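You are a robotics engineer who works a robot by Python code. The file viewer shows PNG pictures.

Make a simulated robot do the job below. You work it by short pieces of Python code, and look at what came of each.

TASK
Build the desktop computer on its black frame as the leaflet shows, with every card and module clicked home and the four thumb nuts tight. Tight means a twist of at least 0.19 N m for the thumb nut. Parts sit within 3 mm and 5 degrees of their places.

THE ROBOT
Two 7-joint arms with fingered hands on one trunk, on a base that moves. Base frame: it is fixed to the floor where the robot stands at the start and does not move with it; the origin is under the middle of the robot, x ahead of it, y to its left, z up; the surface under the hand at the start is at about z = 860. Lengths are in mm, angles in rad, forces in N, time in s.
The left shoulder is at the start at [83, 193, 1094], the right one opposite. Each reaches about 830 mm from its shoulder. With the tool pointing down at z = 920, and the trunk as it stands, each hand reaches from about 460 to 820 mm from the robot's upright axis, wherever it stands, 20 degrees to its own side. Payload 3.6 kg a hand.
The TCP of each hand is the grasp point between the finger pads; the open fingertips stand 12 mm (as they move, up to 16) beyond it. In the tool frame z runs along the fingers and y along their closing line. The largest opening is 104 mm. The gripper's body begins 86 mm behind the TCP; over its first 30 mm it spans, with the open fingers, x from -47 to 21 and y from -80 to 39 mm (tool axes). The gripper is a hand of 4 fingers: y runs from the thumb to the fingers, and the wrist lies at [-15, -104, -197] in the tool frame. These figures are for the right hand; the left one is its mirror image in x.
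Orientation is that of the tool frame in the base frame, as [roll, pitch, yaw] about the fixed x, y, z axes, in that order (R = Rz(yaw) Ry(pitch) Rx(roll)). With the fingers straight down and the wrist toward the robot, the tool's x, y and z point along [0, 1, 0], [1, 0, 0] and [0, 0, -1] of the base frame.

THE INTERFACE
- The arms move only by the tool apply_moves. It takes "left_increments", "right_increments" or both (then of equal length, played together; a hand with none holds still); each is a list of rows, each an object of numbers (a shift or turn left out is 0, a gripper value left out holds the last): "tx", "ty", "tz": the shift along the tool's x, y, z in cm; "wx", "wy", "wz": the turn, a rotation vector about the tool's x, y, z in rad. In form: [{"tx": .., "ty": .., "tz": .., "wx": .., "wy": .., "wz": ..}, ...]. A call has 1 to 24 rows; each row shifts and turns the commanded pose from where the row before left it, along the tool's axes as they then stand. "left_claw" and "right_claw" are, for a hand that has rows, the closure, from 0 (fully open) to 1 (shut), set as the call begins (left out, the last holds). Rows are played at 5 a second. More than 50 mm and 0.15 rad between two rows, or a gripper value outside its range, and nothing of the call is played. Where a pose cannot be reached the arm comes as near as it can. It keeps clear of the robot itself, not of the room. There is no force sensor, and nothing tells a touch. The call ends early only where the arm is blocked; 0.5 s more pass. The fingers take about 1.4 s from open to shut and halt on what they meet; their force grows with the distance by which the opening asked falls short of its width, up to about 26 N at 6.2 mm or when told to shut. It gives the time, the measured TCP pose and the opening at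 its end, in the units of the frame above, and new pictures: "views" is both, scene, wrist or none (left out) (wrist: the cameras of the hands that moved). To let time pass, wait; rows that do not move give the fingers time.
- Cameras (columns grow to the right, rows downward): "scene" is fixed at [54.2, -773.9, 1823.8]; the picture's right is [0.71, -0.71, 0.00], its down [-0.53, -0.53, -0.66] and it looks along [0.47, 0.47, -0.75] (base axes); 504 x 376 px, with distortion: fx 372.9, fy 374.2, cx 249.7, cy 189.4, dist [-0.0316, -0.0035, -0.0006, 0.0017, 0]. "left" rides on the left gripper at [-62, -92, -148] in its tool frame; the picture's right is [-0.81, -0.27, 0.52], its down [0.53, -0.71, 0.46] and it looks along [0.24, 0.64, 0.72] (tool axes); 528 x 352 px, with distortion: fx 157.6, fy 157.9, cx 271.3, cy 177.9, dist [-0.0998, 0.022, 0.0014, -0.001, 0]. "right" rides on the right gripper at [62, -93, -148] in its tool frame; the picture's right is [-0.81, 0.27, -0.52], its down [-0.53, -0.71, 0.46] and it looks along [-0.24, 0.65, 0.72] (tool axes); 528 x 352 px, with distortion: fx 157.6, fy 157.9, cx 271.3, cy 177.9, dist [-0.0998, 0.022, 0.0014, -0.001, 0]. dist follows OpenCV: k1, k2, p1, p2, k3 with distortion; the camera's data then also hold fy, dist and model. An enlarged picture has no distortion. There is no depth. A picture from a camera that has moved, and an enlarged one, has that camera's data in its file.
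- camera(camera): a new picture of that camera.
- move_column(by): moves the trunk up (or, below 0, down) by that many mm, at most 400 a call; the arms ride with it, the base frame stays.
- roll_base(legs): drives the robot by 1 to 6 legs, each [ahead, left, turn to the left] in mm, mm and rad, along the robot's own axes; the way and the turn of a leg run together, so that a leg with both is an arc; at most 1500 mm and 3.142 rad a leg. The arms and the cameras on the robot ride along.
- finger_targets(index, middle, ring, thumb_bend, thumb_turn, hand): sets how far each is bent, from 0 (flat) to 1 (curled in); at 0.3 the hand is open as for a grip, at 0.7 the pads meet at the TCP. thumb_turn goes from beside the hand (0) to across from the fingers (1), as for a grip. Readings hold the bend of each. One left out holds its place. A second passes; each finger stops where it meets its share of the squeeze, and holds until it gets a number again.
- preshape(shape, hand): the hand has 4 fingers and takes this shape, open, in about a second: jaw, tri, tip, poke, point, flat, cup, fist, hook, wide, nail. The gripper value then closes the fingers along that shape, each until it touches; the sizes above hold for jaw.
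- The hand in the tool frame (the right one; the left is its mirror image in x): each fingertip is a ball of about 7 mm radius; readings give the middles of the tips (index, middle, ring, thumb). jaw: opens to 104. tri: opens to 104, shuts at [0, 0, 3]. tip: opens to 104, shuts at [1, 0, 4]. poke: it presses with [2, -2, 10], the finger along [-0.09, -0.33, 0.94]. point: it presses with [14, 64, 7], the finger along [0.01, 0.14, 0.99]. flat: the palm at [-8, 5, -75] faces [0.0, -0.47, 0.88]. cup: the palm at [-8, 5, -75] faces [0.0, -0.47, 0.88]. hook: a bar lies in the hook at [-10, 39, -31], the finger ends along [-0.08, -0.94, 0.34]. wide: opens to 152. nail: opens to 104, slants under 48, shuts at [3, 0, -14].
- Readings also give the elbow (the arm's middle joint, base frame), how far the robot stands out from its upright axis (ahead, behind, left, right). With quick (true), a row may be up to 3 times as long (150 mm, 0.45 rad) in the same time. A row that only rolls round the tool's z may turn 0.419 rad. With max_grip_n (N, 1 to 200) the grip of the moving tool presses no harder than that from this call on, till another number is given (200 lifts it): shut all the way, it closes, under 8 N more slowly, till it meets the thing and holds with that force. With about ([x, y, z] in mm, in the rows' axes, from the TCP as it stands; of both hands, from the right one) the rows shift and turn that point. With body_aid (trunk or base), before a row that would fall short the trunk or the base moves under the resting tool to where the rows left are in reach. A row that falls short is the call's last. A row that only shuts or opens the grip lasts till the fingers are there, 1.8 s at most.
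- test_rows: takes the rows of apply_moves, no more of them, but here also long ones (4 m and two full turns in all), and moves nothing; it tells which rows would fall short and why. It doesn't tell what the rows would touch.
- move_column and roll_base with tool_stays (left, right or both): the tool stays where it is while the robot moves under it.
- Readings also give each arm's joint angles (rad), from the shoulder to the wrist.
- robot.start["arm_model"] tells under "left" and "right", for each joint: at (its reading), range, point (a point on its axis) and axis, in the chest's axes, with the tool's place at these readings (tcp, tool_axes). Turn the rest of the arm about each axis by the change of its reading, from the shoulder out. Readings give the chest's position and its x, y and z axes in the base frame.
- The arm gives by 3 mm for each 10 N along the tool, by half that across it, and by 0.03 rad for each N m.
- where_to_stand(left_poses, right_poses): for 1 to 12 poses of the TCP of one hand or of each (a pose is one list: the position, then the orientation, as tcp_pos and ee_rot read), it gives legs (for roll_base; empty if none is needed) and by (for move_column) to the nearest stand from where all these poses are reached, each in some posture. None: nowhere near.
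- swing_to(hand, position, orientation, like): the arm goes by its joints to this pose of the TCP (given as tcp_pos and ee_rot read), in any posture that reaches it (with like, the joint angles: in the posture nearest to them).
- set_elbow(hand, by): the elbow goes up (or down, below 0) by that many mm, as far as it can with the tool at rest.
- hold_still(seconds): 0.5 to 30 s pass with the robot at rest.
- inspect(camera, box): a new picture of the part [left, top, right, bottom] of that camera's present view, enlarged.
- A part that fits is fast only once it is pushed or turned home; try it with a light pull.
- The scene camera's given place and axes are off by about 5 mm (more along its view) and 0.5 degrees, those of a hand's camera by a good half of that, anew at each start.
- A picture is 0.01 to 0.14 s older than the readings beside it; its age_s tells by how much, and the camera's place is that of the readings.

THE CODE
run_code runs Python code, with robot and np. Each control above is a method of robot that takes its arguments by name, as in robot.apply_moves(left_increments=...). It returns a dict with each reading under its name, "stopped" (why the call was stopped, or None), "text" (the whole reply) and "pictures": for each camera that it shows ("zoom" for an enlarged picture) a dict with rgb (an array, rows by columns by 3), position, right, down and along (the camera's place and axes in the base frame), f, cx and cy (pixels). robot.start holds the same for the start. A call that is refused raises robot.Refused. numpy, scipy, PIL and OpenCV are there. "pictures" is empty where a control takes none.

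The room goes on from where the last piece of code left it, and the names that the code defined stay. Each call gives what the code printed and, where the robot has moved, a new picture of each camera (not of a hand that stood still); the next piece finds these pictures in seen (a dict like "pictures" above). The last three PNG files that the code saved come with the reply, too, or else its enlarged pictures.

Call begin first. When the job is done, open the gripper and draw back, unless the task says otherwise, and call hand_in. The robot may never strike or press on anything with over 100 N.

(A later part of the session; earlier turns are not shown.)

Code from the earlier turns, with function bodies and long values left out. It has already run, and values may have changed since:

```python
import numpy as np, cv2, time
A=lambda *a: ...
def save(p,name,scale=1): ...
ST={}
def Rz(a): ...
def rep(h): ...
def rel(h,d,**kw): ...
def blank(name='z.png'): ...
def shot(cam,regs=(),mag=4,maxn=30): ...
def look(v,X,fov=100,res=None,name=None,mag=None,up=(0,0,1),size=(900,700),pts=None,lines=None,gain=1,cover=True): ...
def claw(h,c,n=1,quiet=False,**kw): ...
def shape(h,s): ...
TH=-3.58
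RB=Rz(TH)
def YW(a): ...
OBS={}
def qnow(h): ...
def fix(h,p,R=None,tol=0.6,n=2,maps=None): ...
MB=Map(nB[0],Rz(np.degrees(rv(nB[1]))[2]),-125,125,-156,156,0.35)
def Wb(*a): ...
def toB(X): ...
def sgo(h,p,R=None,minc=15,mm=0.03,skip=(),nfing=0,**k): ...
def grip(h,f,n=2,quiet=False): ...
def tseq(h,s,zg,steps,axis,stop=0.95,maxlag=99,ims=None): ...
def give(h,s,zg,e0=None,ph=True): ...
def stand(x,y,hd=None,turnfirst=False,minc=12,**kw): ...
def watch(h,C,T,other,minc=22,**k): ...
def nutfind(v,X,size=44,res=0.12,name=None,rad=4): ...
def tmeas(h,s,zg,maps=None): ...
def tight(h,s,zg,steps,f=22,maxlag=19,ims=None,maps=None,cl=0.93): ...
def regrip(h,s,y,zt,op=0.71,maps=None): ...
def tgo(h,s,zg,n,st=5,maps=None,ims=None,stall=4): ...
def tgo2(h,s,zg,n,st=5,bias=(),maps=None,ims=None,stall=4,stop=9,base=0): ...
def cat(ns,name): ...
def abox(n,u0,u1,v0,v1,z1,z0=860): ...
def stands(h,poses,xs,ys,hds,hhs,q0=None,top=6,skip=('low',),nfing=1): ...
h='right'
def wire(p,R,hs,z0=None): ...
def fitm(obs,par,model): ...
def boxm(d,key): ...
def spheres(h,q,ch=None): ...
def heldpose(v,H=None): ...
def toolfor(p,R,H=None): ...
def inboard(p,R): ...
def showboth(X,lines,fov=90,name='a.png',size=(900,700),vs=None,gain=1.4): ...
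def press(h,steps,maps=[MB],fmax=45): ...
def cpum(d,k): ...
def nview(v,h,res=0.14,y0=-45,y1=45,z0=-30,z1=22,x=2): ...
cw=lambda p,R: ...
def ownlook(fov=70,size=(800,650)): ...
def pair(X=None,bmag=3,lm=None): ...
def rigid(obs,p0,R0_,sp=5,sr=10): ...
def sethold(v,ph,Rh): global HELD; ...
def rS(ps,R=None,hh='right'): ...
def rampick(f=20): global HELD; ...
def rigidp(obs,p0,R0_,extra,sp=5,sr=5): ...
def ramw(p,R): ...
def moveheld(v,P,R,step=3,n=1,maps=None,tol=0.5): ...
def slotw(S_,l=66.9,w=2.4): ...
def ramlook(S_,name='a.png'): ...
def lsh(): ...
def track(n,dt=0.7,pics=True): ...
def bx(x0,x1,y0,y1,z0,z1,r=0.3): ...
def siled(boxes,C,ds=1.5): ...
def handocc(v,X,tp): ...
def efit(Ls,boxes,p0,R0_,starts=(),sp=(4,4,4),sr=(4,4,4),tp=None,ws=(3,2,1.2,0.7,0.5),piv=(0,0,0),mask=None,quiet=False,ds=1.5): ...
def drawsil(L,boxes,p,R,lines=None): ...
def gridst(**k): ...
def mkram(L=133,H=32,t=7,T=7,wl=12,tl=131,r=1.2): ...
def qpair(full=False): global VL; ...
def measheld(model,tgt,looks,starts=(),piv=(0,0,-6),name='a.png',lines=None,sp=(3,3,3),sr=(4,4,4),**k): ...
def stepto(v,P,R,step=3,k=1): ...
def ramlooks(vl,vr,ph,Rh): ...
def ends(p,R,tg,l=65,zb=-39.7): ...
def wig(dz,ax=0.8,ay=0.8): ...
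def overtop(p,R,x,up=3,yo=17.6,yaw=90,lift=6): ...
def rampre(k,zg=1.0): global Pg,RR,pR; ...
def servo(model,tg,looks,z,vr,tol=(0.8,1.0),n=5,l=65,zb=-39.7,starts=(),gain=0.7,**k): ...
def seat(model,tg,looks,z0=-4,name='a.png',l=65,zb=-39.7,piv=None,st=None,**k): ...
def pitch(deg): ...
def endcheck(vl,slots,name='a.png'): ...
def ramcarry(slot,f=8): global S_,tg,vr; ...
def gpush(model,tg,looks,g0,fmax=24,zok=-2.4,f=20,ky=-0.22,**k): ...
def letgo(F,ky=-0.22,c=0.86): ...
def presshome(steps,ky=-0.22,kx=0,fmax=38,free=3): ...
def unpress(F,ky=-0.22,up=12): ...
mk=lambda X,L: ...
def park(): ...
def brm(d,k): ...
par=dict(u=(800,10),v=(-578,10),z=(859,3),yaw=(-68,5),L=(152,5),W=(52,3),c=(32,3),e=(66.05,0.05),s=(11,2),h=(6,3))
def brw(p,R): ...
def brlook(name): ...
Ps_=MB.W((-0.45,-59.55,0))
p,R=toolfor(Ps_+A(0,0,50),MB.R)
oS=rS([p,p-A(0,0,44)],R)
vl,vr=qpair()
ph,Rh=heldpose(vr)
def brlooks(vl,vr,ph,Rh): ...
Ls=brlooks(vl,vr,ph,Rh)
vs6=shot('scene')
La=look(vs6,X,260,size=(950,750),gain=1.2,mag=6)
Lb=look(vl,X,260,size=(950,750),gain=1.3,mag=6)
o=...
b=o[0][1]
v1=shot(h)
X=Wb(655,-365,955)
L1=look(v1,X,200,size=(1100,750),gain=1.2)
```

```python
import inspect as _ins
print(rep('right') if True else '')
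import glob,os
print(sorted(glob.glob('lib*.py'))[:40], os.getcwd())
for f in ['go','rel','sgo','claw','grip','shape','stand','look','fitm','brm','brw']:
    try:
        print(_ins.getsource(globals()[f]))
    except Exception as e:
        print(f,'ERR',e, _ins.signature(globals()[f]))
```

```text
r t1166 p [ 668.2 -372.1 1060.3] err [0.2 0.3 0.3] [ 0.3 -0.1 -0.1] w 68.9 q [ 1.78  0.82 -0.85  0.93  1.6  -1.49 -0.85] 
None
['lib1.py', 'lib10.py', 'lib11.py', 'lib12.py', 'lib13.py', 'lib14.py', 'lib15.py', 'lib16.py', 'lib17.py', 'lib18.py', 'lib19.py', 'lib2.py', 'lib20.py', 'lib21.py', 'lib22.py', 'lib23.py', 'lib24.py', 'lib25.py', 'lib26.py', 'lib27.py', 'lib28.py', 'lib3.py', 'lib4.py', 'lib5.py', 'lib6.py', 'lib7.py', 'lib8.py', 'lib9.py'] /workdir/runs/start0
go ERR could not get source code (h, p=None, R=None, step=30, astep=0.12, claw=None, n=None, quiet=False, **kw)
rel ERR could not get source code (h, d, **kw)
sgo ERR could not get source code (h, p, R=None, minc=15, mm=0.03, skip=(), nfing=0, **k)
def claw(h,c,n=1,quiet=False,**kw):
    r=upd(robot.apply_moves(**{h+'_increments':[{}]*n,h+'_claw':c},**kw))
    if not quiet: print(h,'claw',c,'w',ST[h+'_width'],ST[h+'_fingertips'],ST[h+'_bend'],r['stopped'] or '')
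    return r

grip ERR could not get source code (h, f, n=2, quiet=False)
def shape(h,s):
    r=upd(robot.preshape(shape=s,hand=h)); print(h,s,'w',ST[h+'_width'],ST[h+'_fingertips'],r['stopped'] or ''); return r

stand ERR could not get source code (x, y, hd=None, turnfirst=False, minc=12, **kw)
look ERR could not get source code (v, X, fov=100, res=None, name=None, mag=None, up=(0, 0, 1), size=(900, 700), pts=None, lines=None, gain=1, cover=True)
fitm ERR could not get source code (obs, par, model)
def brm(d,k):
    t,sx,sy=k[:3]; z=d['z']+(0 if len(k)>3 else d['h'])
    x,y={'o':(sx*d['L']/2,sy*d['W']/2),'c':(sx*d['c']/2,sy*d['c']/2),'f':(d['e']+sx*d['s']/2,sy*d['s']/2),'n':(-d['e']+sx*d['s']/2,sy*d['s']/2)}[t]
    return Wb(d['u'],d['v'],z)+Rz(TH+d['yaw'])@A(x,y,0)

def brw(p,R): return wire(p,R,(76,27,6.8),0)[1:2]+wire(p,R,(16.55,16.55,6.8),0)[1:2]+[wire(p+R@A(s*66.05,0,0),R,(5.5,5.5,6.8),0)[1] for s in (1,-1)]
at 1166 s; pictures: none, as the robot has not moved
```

View /workdir/runs/start0/leaf.png

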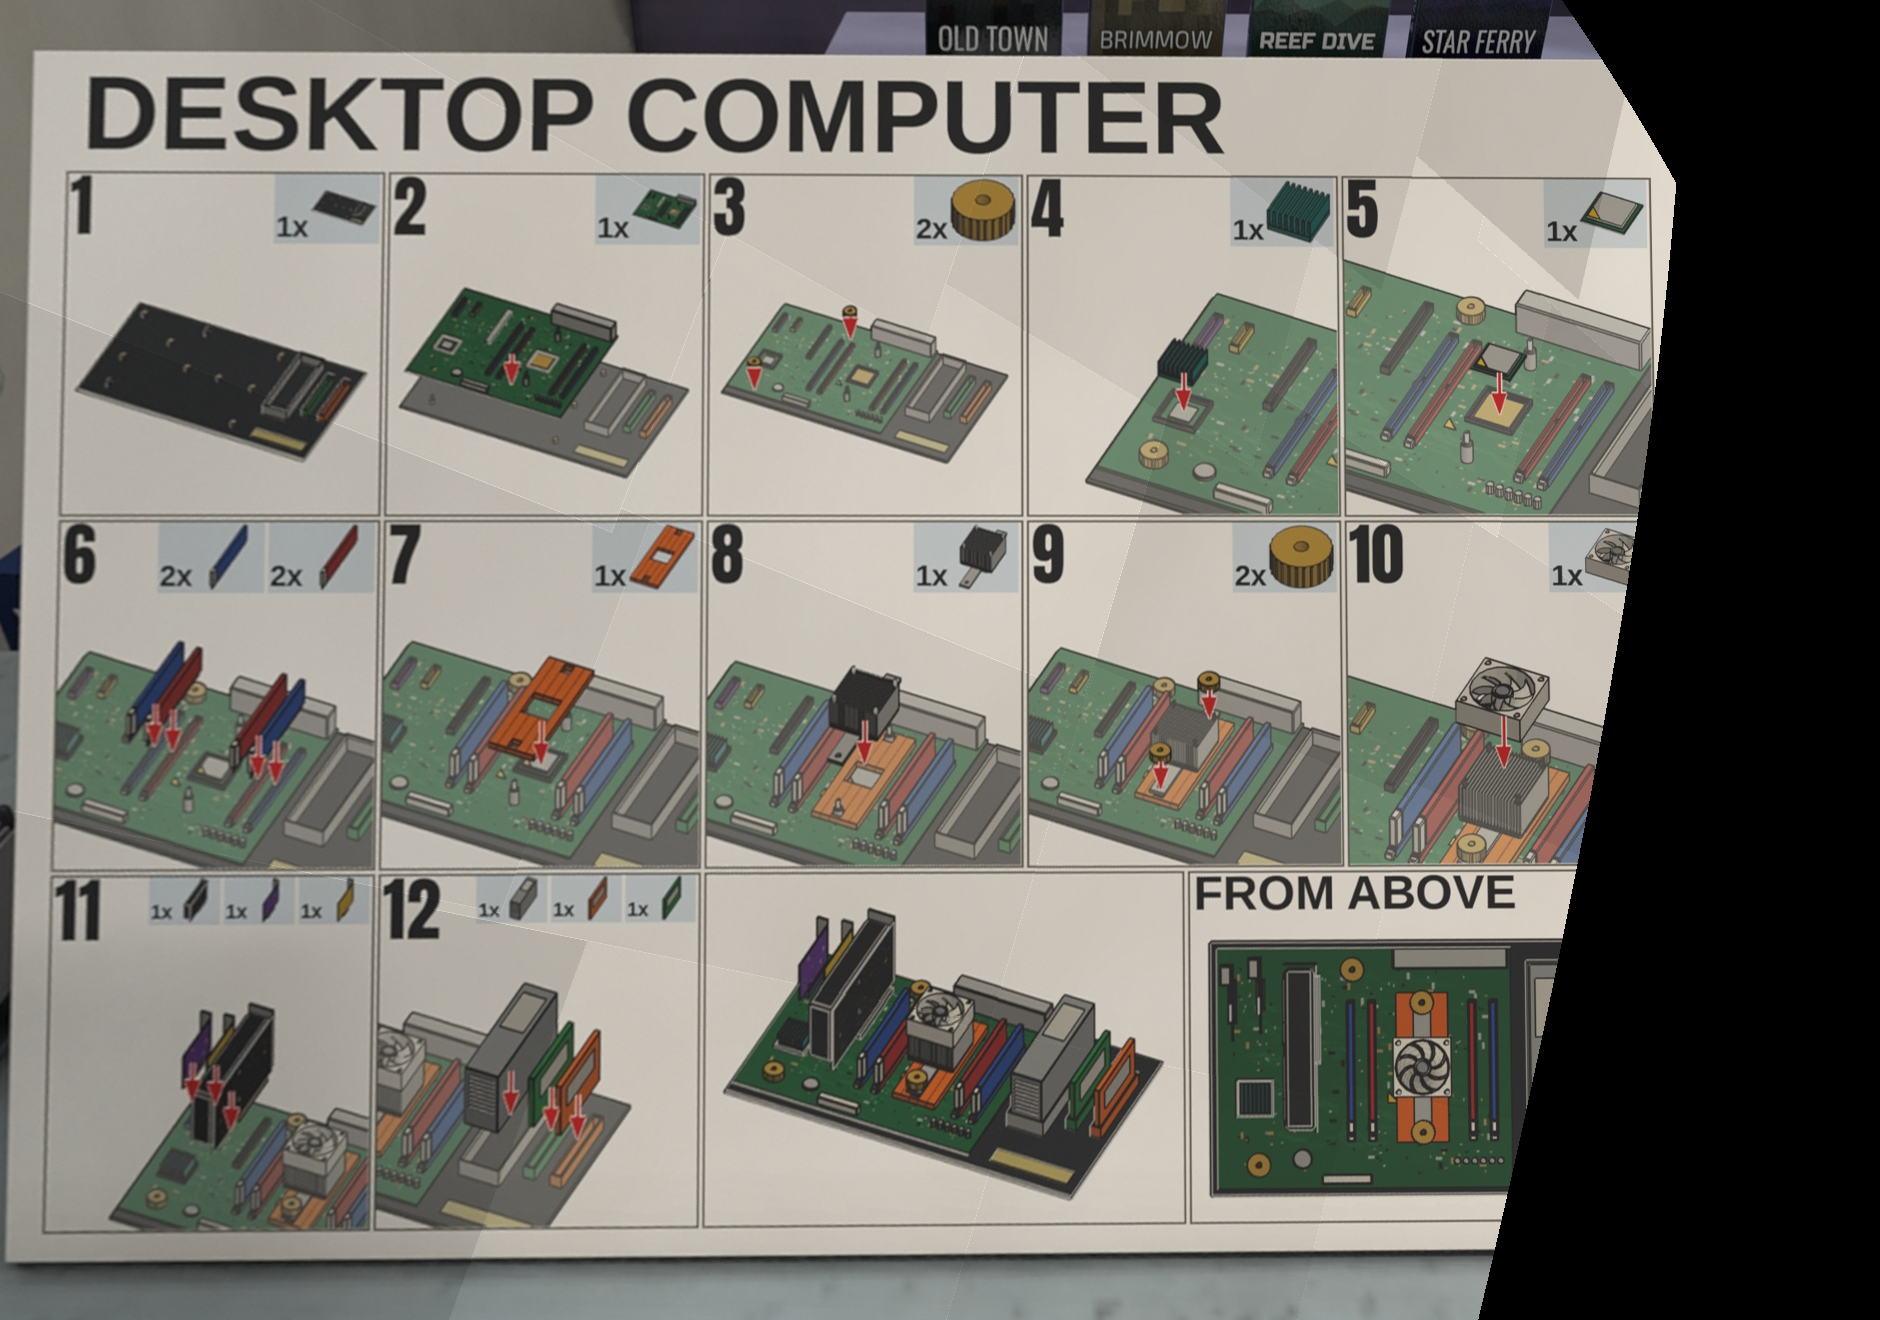

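```python
import os
import inspect as _ins
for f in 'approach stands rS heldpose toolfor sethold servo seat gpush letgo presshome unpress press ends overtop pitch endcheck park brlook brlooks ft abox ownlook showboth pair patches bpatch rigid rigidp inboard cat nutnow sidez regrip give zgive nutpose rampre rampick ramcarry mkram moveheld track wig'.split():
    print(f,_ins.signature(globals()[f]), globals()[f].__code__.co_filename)
print(par)
print(OBS.keys())
print([f for f in os.listdir('.') if not f.endswith('.png') and not f.endswith('.jpg')][:60])
L1.save('a.png')
```

```text
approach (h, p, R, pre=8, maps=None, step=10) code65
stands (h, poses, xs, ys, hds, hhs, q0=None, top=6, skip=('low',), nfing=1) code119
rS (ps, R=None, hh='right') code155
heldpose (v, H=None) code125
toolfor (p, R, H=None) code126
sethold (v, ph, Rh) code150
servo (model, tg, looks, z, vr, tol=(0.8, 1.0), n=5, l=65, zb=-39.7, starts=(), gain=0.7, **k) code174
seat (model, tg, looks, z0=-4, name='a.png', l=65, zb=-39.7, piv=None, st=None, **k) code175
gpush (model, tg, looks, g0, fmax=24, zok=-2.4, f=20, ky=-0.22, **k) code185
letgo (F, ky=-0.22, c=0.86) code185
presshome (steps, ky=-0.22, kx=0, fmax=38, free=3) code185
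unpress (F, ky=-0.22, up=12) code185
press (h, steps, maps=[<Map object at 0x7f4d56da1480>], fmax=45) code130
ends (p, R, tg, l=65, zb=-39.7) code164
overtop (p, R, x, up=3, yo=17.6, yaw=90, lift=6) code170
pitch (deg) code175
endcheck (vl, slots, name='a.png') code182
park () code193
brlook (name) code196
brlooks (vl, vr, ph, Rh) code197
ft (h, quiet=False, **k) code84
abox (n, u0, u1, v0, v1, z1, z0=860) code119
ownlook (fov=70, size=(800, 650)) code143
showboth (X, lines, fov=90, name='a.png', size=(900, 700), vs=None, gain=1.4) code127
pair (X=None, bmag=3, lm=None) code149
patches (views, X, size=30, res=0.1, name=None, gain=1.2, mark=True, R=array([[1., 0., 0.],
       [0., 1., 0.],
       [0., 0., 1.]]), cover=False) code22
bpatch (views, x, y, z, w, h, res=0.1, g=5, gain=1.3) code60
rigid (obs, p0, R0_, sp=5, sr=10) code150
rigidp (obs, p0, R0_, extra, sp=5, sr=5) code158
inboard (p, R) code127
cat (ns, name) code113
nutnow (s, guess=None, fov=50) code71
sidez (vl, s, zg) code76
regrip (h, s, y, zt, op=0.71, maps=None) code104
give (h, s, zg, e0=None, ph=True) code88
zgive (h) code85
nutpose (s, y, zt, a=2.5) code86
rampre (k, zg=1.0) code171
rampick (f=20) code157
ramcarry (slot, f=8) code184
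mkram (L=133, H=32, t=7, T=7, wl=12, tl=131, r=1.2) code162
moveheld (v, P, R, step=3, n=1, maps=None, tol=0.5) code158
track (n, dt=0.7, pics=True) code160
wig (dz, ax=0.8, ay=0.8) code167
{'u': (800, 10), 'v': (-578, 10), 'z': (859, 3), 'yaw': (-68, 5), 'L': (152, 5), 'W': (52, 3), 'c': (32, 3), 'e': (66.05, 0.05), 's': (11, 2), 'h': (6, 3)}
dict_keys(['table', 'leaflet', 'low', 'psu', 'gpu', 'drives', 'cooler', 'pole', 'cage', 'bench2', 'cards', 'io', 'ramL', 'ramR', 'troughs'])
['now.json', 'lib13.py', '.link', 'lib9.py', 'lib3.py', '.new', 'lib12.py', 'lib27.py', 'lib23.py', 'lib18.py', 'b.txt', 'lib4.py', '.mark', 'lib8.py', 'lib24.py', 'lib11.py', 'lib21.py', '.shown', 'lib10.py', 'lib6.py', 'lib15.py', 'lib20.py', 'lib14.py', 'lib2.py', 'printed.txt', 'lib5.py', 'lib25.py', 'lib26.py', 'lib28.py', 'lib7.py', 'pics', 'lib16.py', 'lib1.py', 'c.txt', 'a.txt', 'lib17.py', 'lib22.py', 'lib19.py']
at 1166 s; pictures: a.png
```

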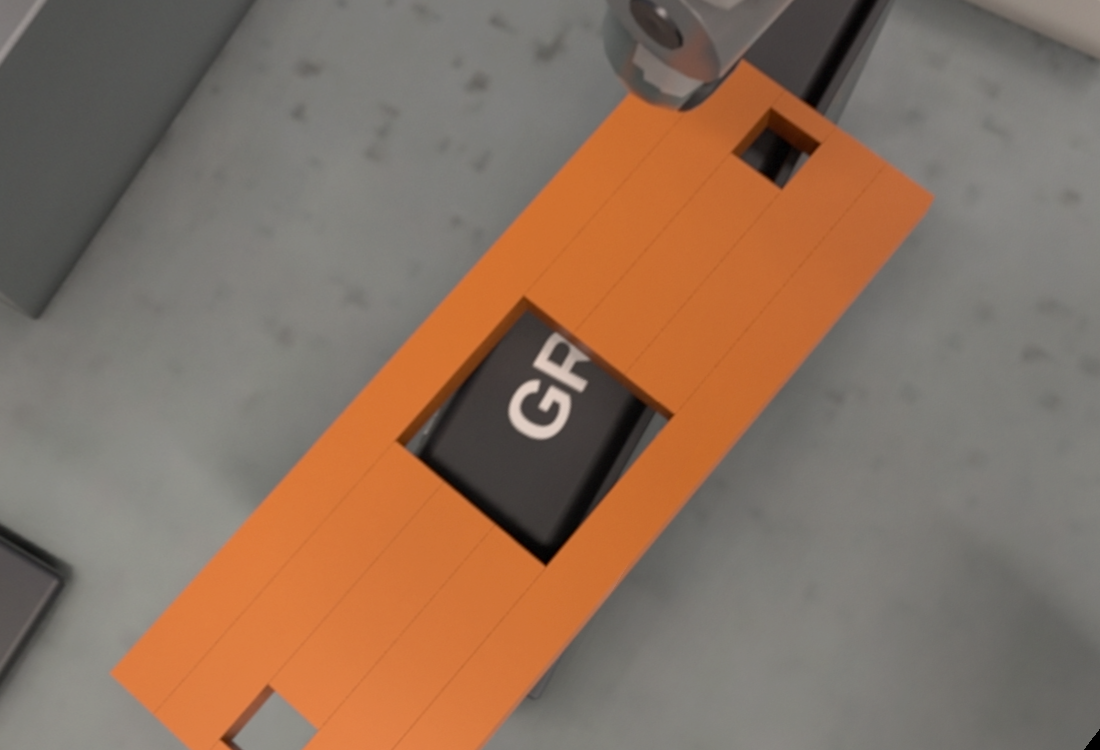

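```python
obs1=[(L1.o(*a),k) for a,k in [((934,200),('o',1,-1)),((111,672),('o',-1,1)),((524,296),('c',1,1)),((675,416),('c',1,-1)),((546,566),('c',-1,-1)),((396,440),('c',-1,1)),((771,108),('f',1,1)),((821,145),('f',1,-1)),((782,189),('f',-1,-1)),((732,152),('f',-1,1)),((270,683),('n',1,1)),((221,739),('n',-1,1))]]
par1={'u':(655,30),'v':(-365,30),'z':(949,20),'yaw':(-11,15),'L':(152.1,.05),'W':(53.9,.05),'c':(33.1,.05),'e':(66.05,.05),'s':(11,.05),'h':(6.8,.05)}
d1=fitm(obs1,par1,brm)
print(toB(L1.onz(546,560,949)),toB(L1.onz(425,455,949)),toB(v1.P[0]))
vs=shot('scene'); Lq=look(vs,Wb(660,-365,930),350,name='b.png',size=(1000,750),gain=1.3,lines=brw(Wb(d1['u'],d1['v'],d1['z']),Rz(TH+d1['yaw'])))
```

```text
u=642.61(0.12) v=-369.50(0.09) z=963.62(0.38) yaw=-10.41(0.08) L=152.10(0.05) W=53.90(0.05) c=33.11(0.05) e=66.05(0.05) s=11.02(0.05) h=6.80(0.05) | res [0.3  0.61 0.26 0.21 0.34 0.44 0.05 0.16 0.13 0.18 0.36 0.21]
[ 626.024 -380.835  949.   ] [ 631.706 -351.993  949.   ] [ 600.397 -396.2   1209.42 ]
at 1166 s; pictures: b.png
```

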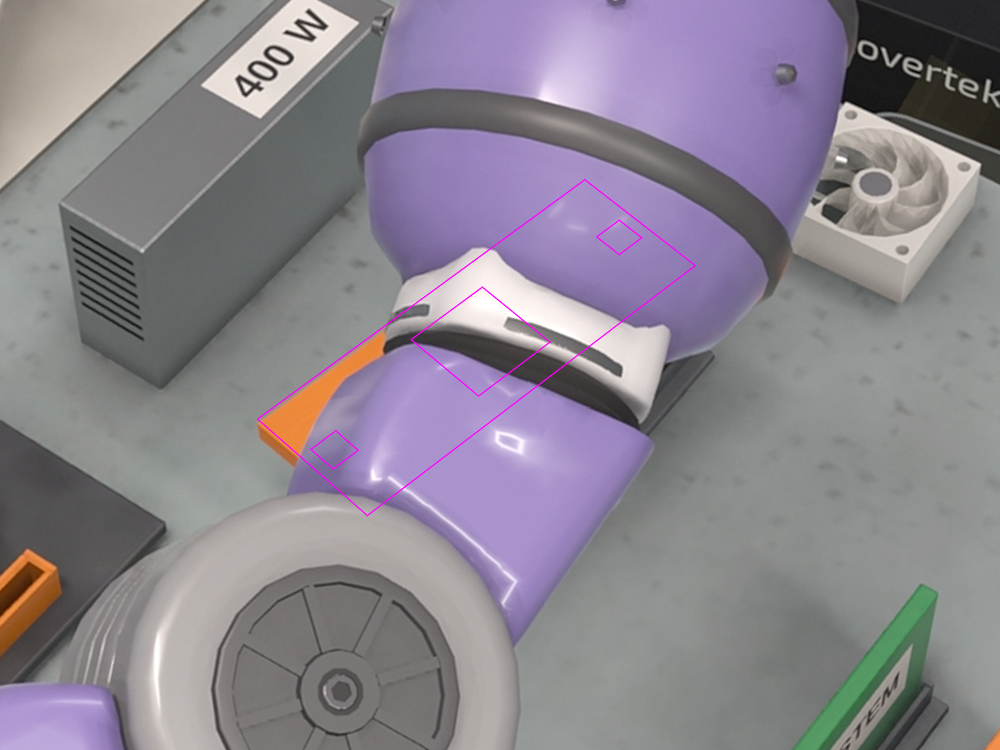

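```python
pb=Wb(d1['u'],d1['v'],d1['z']); Rb=Rz(TH+d1['yaw'])
Rg=YW(90+d1['yaw'])
claw(h,0.33)
sgo(h,pb+A(0,0,45),Rg,skip=('gpu','low'),step=20)
v2=shot(h); L2=look(v2,pb+A(0,0,6),200,size=(1200,850),gain=1.3,name='a.png',lines=brw(pb,Rb))
vs=shot('scene'); Lq=look(vs,pb,300,name='b.png',size=(900,700),gain=1.3,lines=brw(pb,Rb))
```

```text
right claw 0.33 w 70.4 [[9.5, 41.3, 3.4], [-8.9, 41.7, 3.2], [-24.5, -7.6, -54.7], [-0.6, -42.7, 2.7]] [0.44, 0.43, 0.95, 0.43, 0.99] 
r t1167 p [ 620.4 -409.2 1008.6] err [ 2.1 -0.3 -0. ] [ 0.1 -0.1  0.1] w 70.5 q [ 1.58  0.99 -0.82  1.12  1.74 -1.48 -1.02]
at 1167 s; pictures: scene, right, a.png, b.png
```

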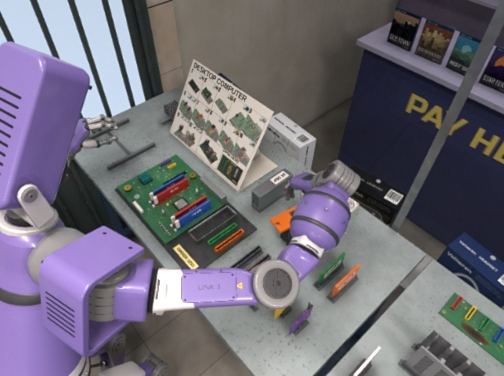

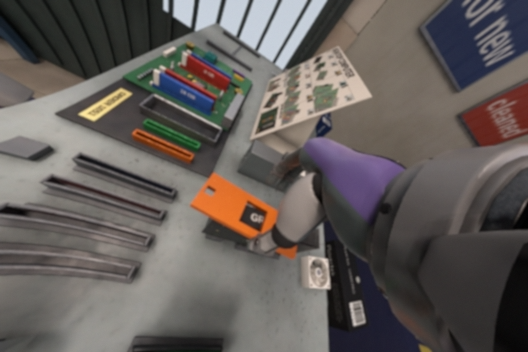

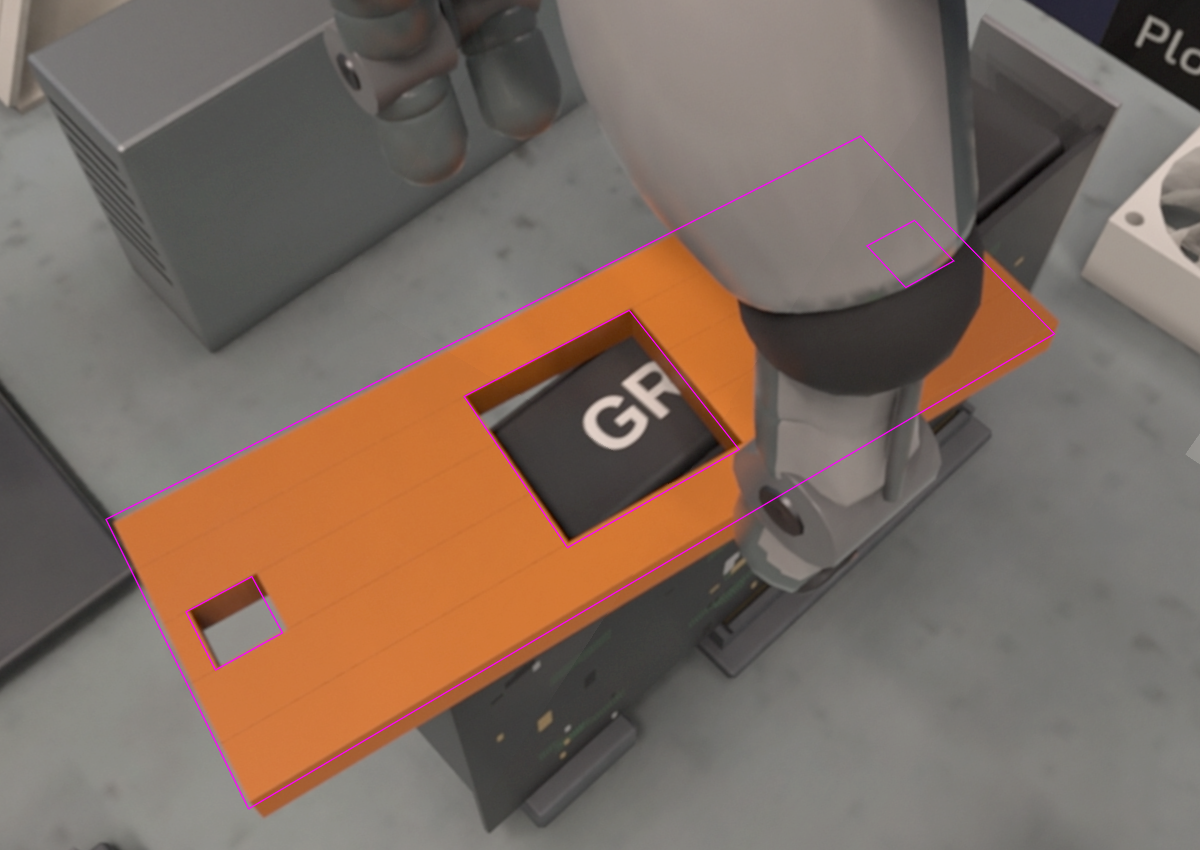

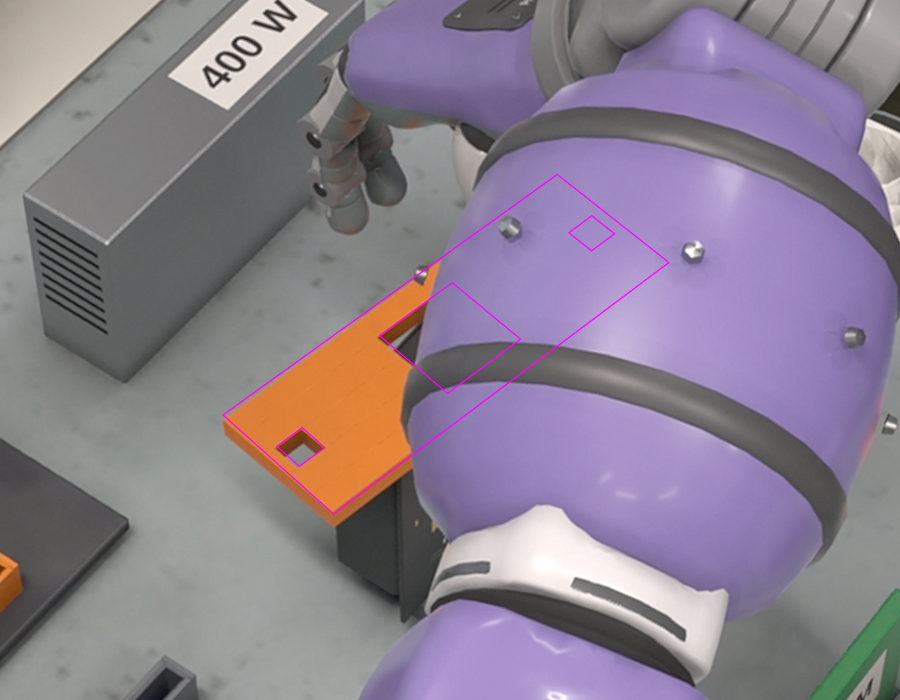

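```python
obs2=[(L2.o(*a),k) for a,k in [((110,521),('o',-1,1)),((248,802),('o',-1,-1)),((1057,323),('o',1,-1)),((468,396),('c',-1,1)),((630,309),('c',1,1)),((740,442),('c',1,-1)),((568,542),('c',-1,-1)),((190,611),('n',-1,1)),((252,575),('n',1,1)),((283,630),('n',1,-1)),((218,667),('n',-1,-1))]]
d2=fitm(obs2,par1,brm); d2=fitm(obs1+obs2,par1,brm)
pb=Wb(d2['u'],d2['v'],d2['z']); Rb=Rz(TH+d2['yaw']); Rg=YW(90+d2['yaw'])
pg=pb+A(0,0,3.4+3.0)
fix(h,pg+A(0,0,22),Rg)
rel(h,(0,0,-22),step=6)
fix(h,pg,Rg,n=1)
v3=shot(h); L3=look(v3,pb+A(0,0,6),170,size=(1200,850),gain=1.3,name='a.png',lines=brw(pb,Rb))
vs=shot('scene'); Lq=look(vs,pb,200,name='b.png',size=(900,700),gain=1.3,lines=brw(pb,Rb))
```

```text
u=643.13(0.11) v=-369.34(0.18) z=964.04(0.38) yaw=-10.00(0.11) L=152.11(0.05) W=53.88(0.05) c=33.07(0.05) e=66.06(0.05) s=10.98(0.05) h=6.80(0.05) | res [0.62 0.84 0.7  0.71 0.55 0.35 0.33 0.3  0.3  0.29 0.12]
u=642.83(0.08) v=-369.48(0.09) z=963.75(0.25) yaw=-10.35(0.07) L=152.09(0.05) W=53.87(0.05) c=33.08(0.05) e=66.01(0.05) s=11.00(0.05) h=6.80(0.05) | res [0.37 0.49 0.47 0.35 0.58 0.66 0.23 0.28 0.15 0.31 0.15 0.43 0.7  0.68 1.42 0.61 0.14 0.88 0.55 0.47 0.12 0.16 0.27]
fix right [-0.71 -0.26 -0.17] [-0.25  0.25 -0.45] q [ 1.54  0.99 -0.82  1.14  1.74 -1.45 -1.02]
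r t1170 p [ 617.9 -409.3  969.9] err [ 2.5 -0.2 -0.3] [ 0.   0.2 -0.1] w 70.5 q [ 1.5   0.99 -0.82  1.13  1.74 -1.41 -1.05] 
fix right [-1.   -0.08  0.28] [ 0.1  -0.    0.09] q [ 1.5   0.99 -0.81  1.13  1.74 -1.41 -1.06]
at 1170 s; pictures: scene, right, a.png, b.png
```

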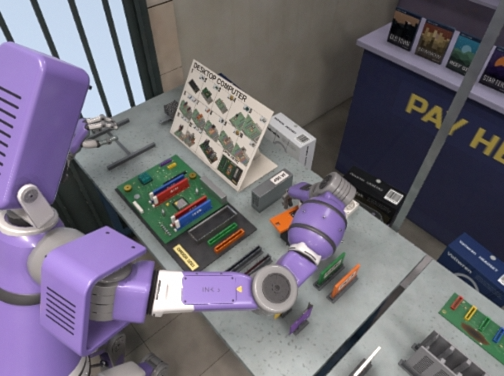

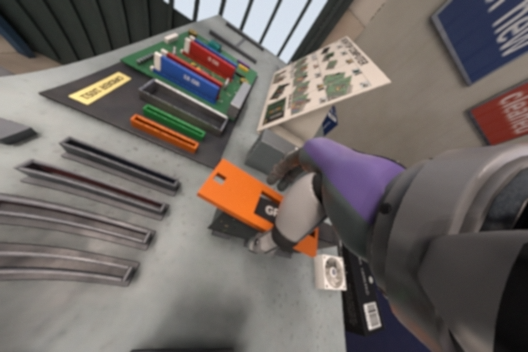

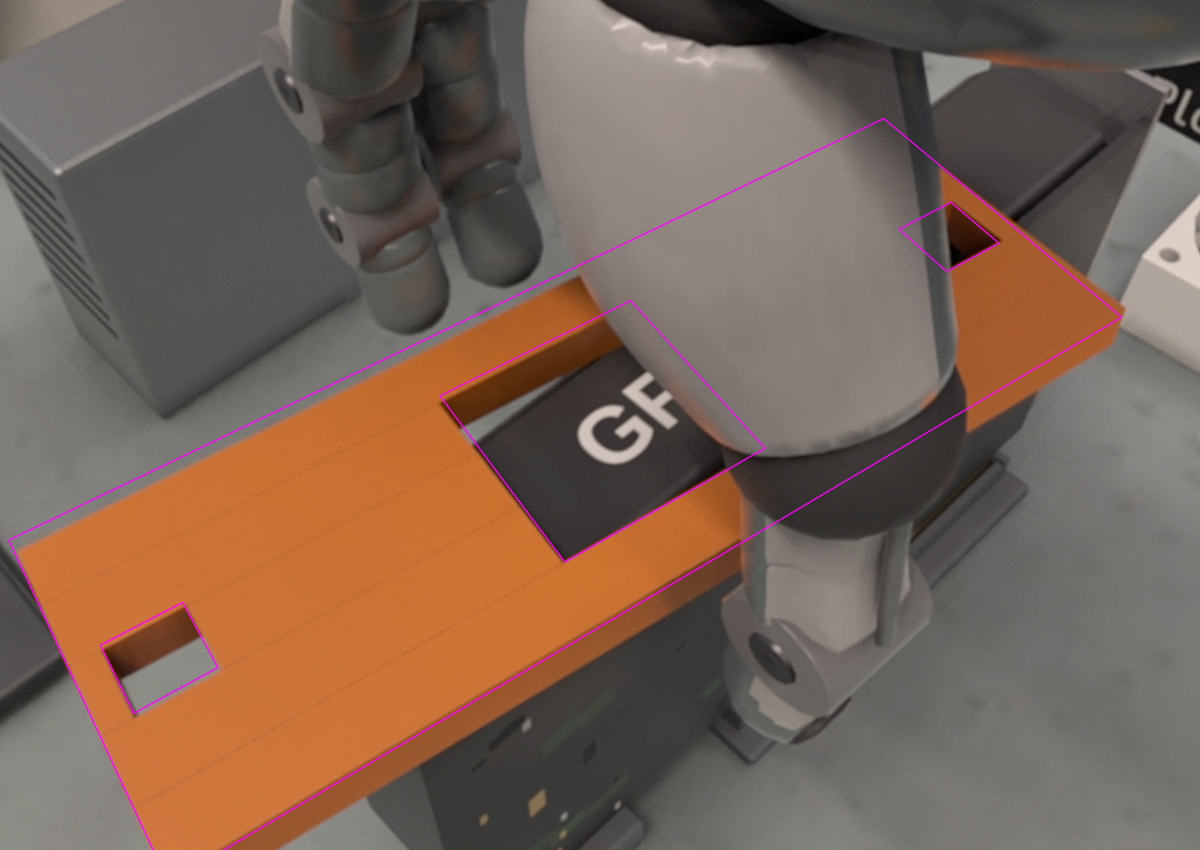

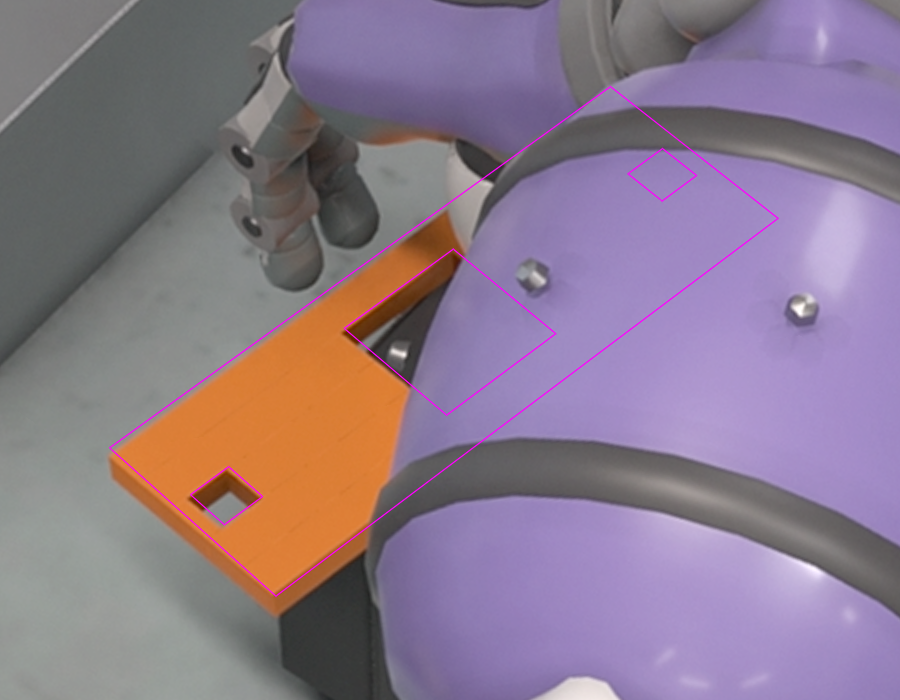

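```python
claw(h,0.45,max_grip_n=12)
grip(h,12)
rel(h,(0,0,15),step=4)
claw(h,1.0,n=3)
v3=shot(h); L3=look(v3,pb+A(0,0,21),170,size=(1200,850),gain=1.3,name='a.png',lines=brw(pb+A(0,0,15),Rb))
vs=shot('scene'); Lq=look(vs,pb,200,name='b.png',size=(900,700),gain=1.3,lines=brw(pb+A(0,0,15),Rb))
```

```text
right claw 0.45 w 57.6 [[8.7, 36.5, 4.3], [-8.9, 35.5, 3.8], [-24.5, -7.6, -54.7], [-0.2, -37.3, 3.4]] [0.48, 0.48, 0.95, 0.47, 1.0] 
right claw 1.0 w 48.3 [[9.1, 31.3, 4.1], [-9.5, 30.8, 4.8], [-24.5, -4.9, -64.8], [0.4, -33.2, 3.1]] [0.52, 0.52, 1.0, 0.52, 1.0] 
r t1175 p [ 617.3 -410.1  985. ] err [ 1.1 -0.9  0. ] [0.1 0.1 0. ] w 48.3 q [ 1.52  0.99 -0.81  1.13  1.74 -1.44 -1.04] 
right claw 1.0 w 48.3 [[9.1, 31.3, 4.1], [-9.5, 30.8, 4.8], [-24.9, -3.9, -65.7], [0.4, -33.2, 3.1]] [0.51, 0.52, 1.0, 0.52, 1.0]
at 1175 s; pictures: scene, right, a.png, b.png
```

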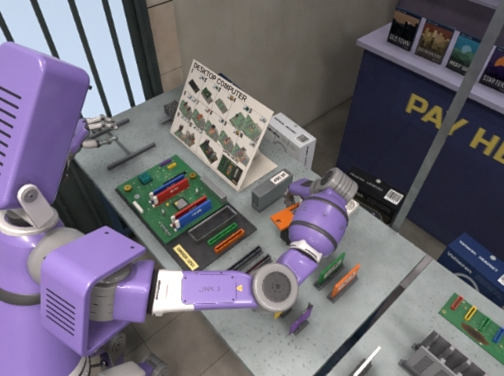

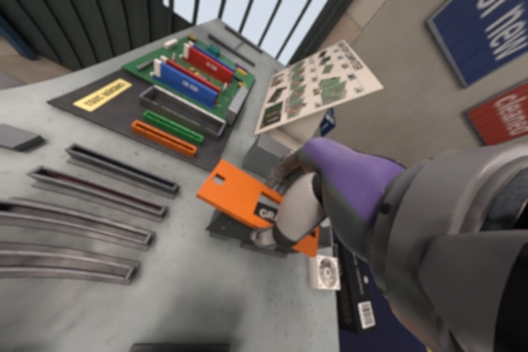

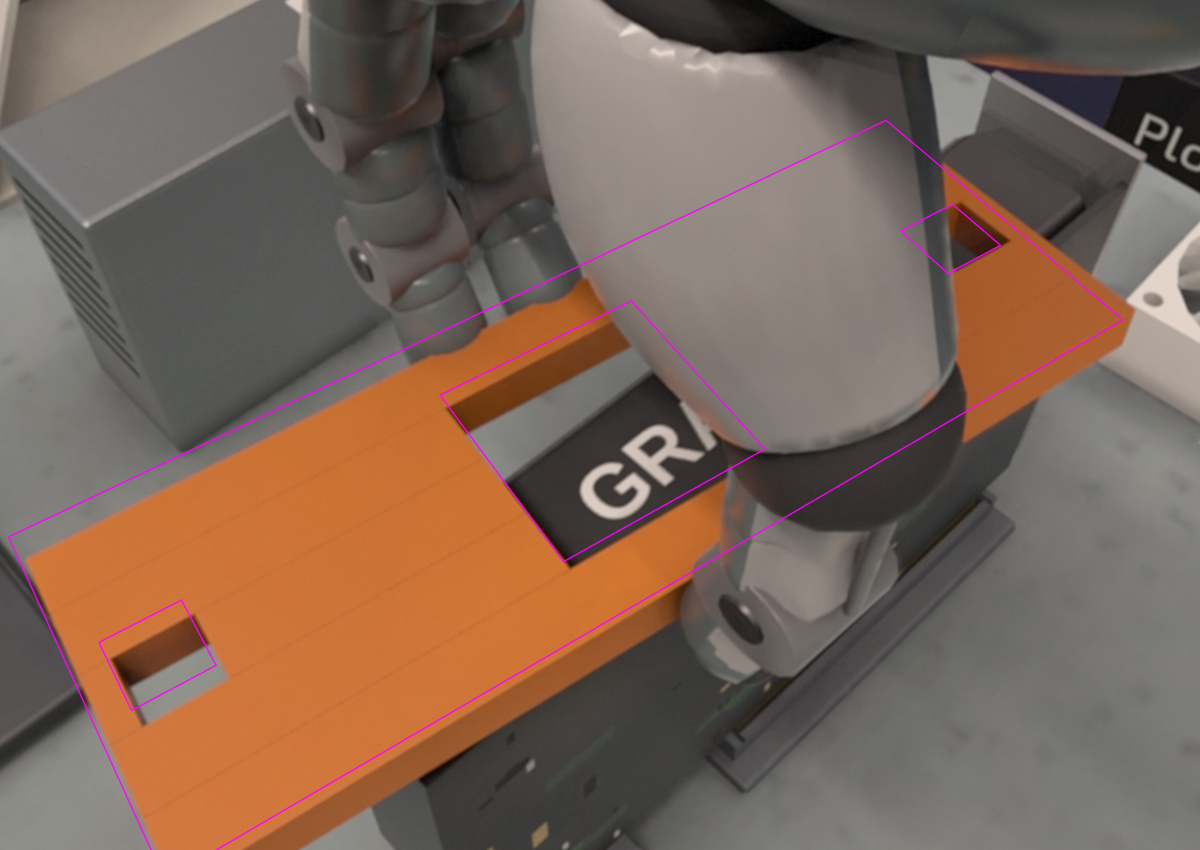

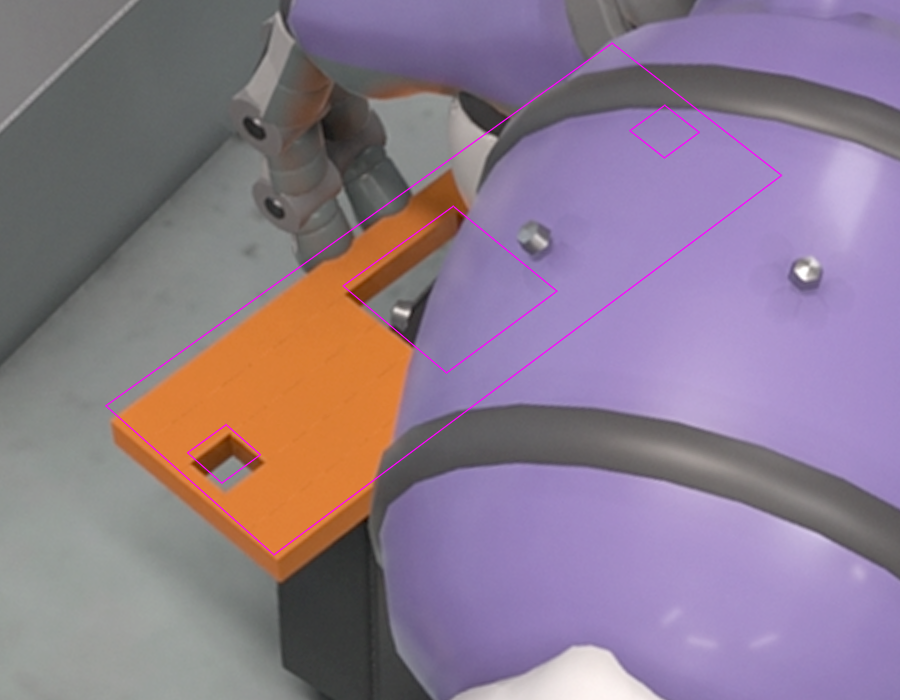

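```python
print(OBS['gpu'],OBS['troughs'],OBS['cards'])
Pl=Wb(460,-400,893); Pk=Wb(460-46,-400,893); Pp=MB.W((-46.7,-59.55,13))
for nm,ps in [('lay',[(Pl+A(0,0,90),YW(90)),(Pl,YW(90))]),('pick',[(Pk+A(0,0,60),YW(0)),(Pk,YW(0))]),('all',[(Pl,YW(90)),(Pk,YW(0)),(Pp+A(0,0,70),YW(0)),(Pp,YW(0))])]:
    print(nm); stands(h,ps,(-20,-80,-140,-200),(-200,-150,-100),(3,15),(108,),q0=qnow(h),top=5,skip=('low','troughs','ramL','ramR'))
```

```text
(array([ 654.228, -409.15 ,  912.5  ]), array([[ 0.998,  0.062,  0.   ],
       [-0.062,  0.998, -0.   ],
       [-0.   ,  0.   ,  1.   ]]), array([103.5,  42.5,  52.5])) (array([ 433.127, -427.88 ,  873.5  ]), array([[ 0.998,  0.062,  0.   ],
       [-0.062,  0.998, -0.   ],
       [-0.   ,  0.   ,  1.   ]]), array([74. , 72. , 13.5])) (array([ 415.028, -573.033,  898.5  ]), array([[ 0.998,  0.062,  0.   ],
       [-0.062,  0.998, -0.   ],
       [-0.   ,  0.   ,  1.   ]]), array([42. , 34. , 38.5]))
lay
64 (-200, -200, 15, 108) m0.44 clr 64 cards [ 1.65  0.99 -0.99  0.99  1.87 -1.53 -1.29]
64 (-140, -150, 3, 108) m0.47 clr 64 cards [ 1.69  0.89 -1.06  1.08  1.9  -1.54 -1.3 ]
64 (-140, -150, 15, 108) m0.51 clr 64 cards [ 1.44  1.24 -0.85  1.27  1.97 -1.5  -1.27]
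64 (-80, -200, 3, 108) m0.59 clr 64 cards [ 1.52  1.03 -0.95  1.54  1.88 -1.42 -1.03]
64 (-20, -200, 15, 108) m0.57 clr 64 cards [ 1.07  1.64 -0.75  1.94  2.15 -1.09 -1.1 ]
pick
75 (-200, -100, 15, 108) m0.67 clr 75 cards [ 1.13  1.54 -0.85  1.85  1.06 -0.94  0.8 ]
75 (-200, -150, 15, 108) m0.59 clr 75 cards [ 1.19  1.44 -0.86  1.92  0.95 -1.08  0.92]
75 (-140, -100, 3, 108) m0.54 clr 75 cards [ 1.26  1.33 -0.89  1.97  0.95 -1.11  0.8 ]
75 (-200, -200, 15, 108) m0.54 clr 75 cards [ 1.27  1.31 -0.9   1.97  0.86 -1.22  1.01]
75 (-200, -200, 3, 108) m0.69 clr 75 cards [ 1.47  0.96 -1.04  1.82  0.81 -1.31  0.9 ]
all
60 (-200, -200, 15, 108) m0.40 clr 64 cards [ 1.47  0.92 -0.92  0.89  1.83 -1.42 -1.43]
60 (-140, -200, 3, 108) m0.40 clr 64 cards [ 1.49  0.8  -1.    1.12  1.79 -1.38 -1.3 ]
59 (-140, -150, 3, 108) m0.39 clr 64 cards [ 1.51  0.83 -1.    0.99  1.83 -1.44 -1.44]
54 (-140, -100, 3, 108) m0.36 clr 64 cards [ 1.55  0.83 -1.01  0.81  1.86 -1.52 -1.59]
49 (-80, -100, 3, 108) m0.32 clr 64 cards [ 1.34  1.07 -0.91  1.24  1.91 -1.42 -1.44]
at 1175 s; pictures: none, as the robot has not moved
```

```python
abox('gpu',598,785,-388,-345,965)
sgo(h,Wb(560,-385,990),YW(88),skip=('gpu','low'),step=15); print(ST['right_width'])
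sgo(h,Wb(462,-400,950),YW(90),skip=('gpu','low'),step=15)
sgo(h,Wb(462,-400,906),YW(90),skip=('gpu','low','troughs'),step=10)
fix(h,Wb(462,-400,906),YW(90),n=1)
pb2=Wb(462,-400,899.6)
v3=shot(h); L3=look(v3,pb2,190,size=(1200,850),gain=1.3,name='a.png',lines=brw(pb2,RB))
vs=shot('scene'); Lq=look(vs,pb2,240,name='b.png',size=(900,700),gain=1.3,lines=brw(pb2,RB))
```

```text
r t1177 p [ 536.9 -421.4  990.2] err [ 2.  -2.2  0.2] [ 0.  -0.  -0.1] w 48.3 q [ 1.35  1.24 -0.77  1.5   1.92 -1.39 -1.05] 
48.3
r t1179 p [ 438.7 -428.   950.3] err [2.6 0.1 0.3] [ 0.2 -0.2  0.1] w 48.3 q [ 1.05  1.6  -0.82  1.9   2.12 -1.03 -1.15] 
r t1180 p [ 436.7 -427.3  907.2] err [0.6 0.8 1.2] [ 0.2 -0.1  0.1] w 48.3 q [ 0.99  1.55 -0.87  1.86  2.09 -0.95 -1.21] 
fix right [ 0.48 -0.75 -0.04] [-0.53 -0.1   0.28] q [ 0.99  1.55 -0.87  1.87  2.07 -0.95 -1.2 ]
at 1181 s; pictures: scene, right, a.png, b.png
```

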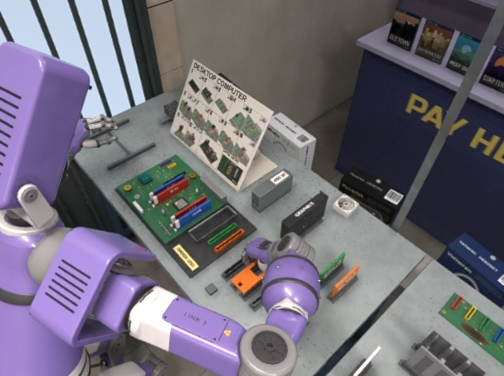

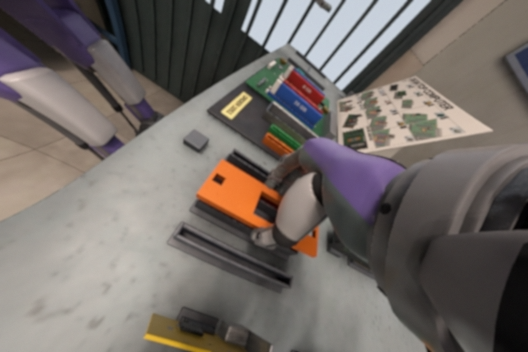

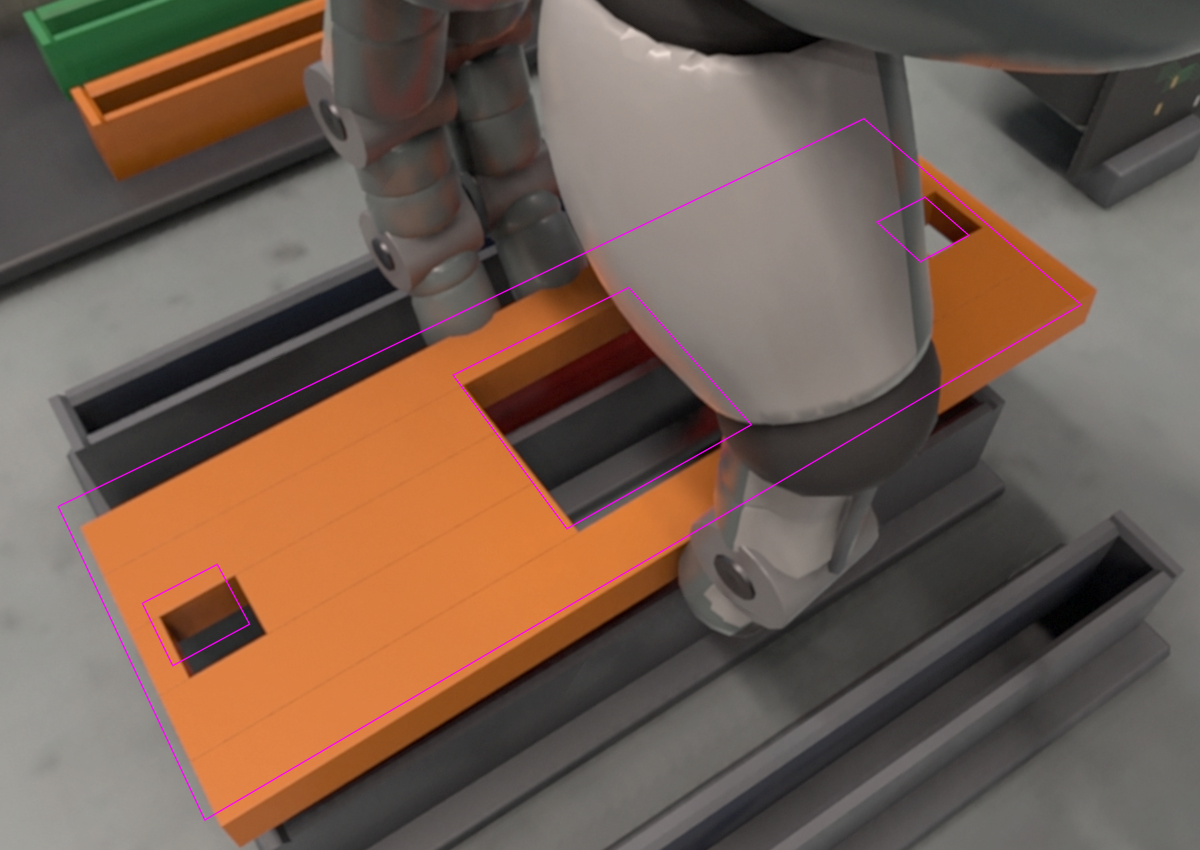

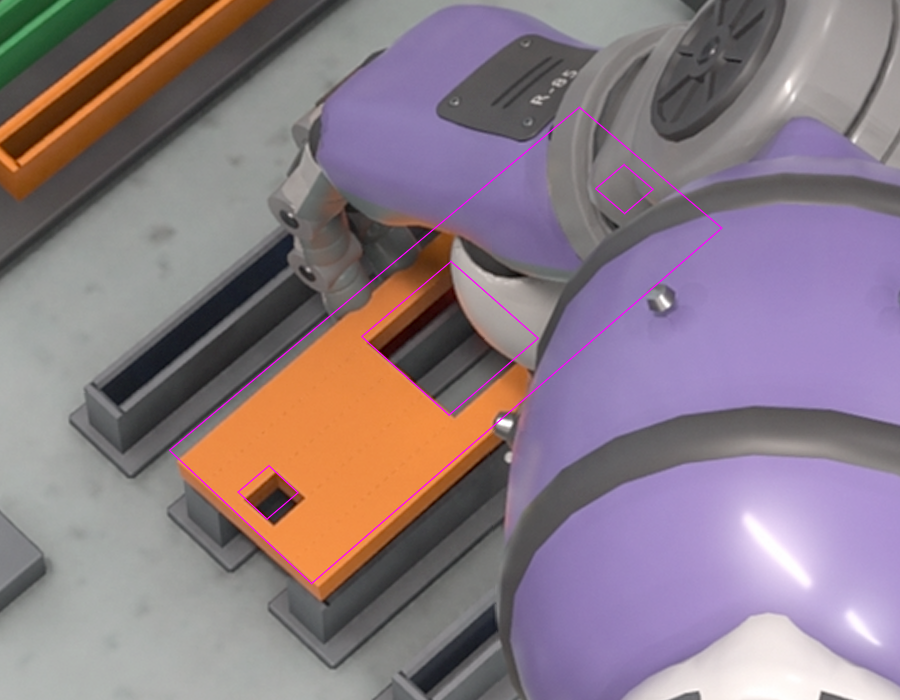

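```python
rel(h,Wb(0,1.3,-10),step=3)
for i in range(3):
    rel(h,(0,0,-1.5),step=3); print(ST['right_fingertips'])
v3=shot(h); pb2=Wb(463,-400,886); L3=look(v3,pb2,190,size=(1200,850),gain=1.3,name='a.png',lines=brw(pb2,RB))
vs=shot('scene'); Lq=look(vs,pb2+Wb(-50,0,0),140,name='b.png',size=(900,700),gain=1.3)
```

```text
r t1182 p [ 436.5 -430.7  896.7] err [ 1.6 -3.3  1.6] [-0.4 -0.1  0.3] w 47.0 q [ 0.97  1.54 -0.88  1.86  2.07 -0.93 -1.22] 
r t1183 p [ 437.  -428.1  895. ] err [ 2.1 -0.7  1.4] [-0.3 -0.1  0.4] w 47.0 q [ 0.97  1.53 -0.88  1.86  2.06 -0.93 -1.22] 
[[9.1, 31.3, 4.1], [-9.5, 30.8, 4.8], [-24.9, -3.9, -65.7], [0.9, -33.6, 2.9]]
r t1183 p [ 436.2 -428.4  895. ] err [ 1.3 -1.   2.9] [-0.3 -0.1  0.3] w 47.1 q [ 0.97  1.53 -0.88  1.85  2.06 -0.93 -1.22] 
[[8.8, 30.3, 3.8], [-8.4, 30.0, 4.3], [-24.9, -3.9, -65.7], [0.9, -33.6, 2.9]]
r t1184 p [ 436.  -428.4  894.5] err [ 1.1 -1.   3.9] [ 0.  -0.1  0.2] w 47.6 q [ 0.97  1.53 -0.88  1.85  2.07 -0.92 -1.22] 
[[8.8, 30.3, 3.8], [-8.4, 30.0, 4.3], [-24.9, -3.9, -65.7], [0.9, -34.0, 2.4]]
at 1184 s; pictures: scene, right, a.png, b.png
```

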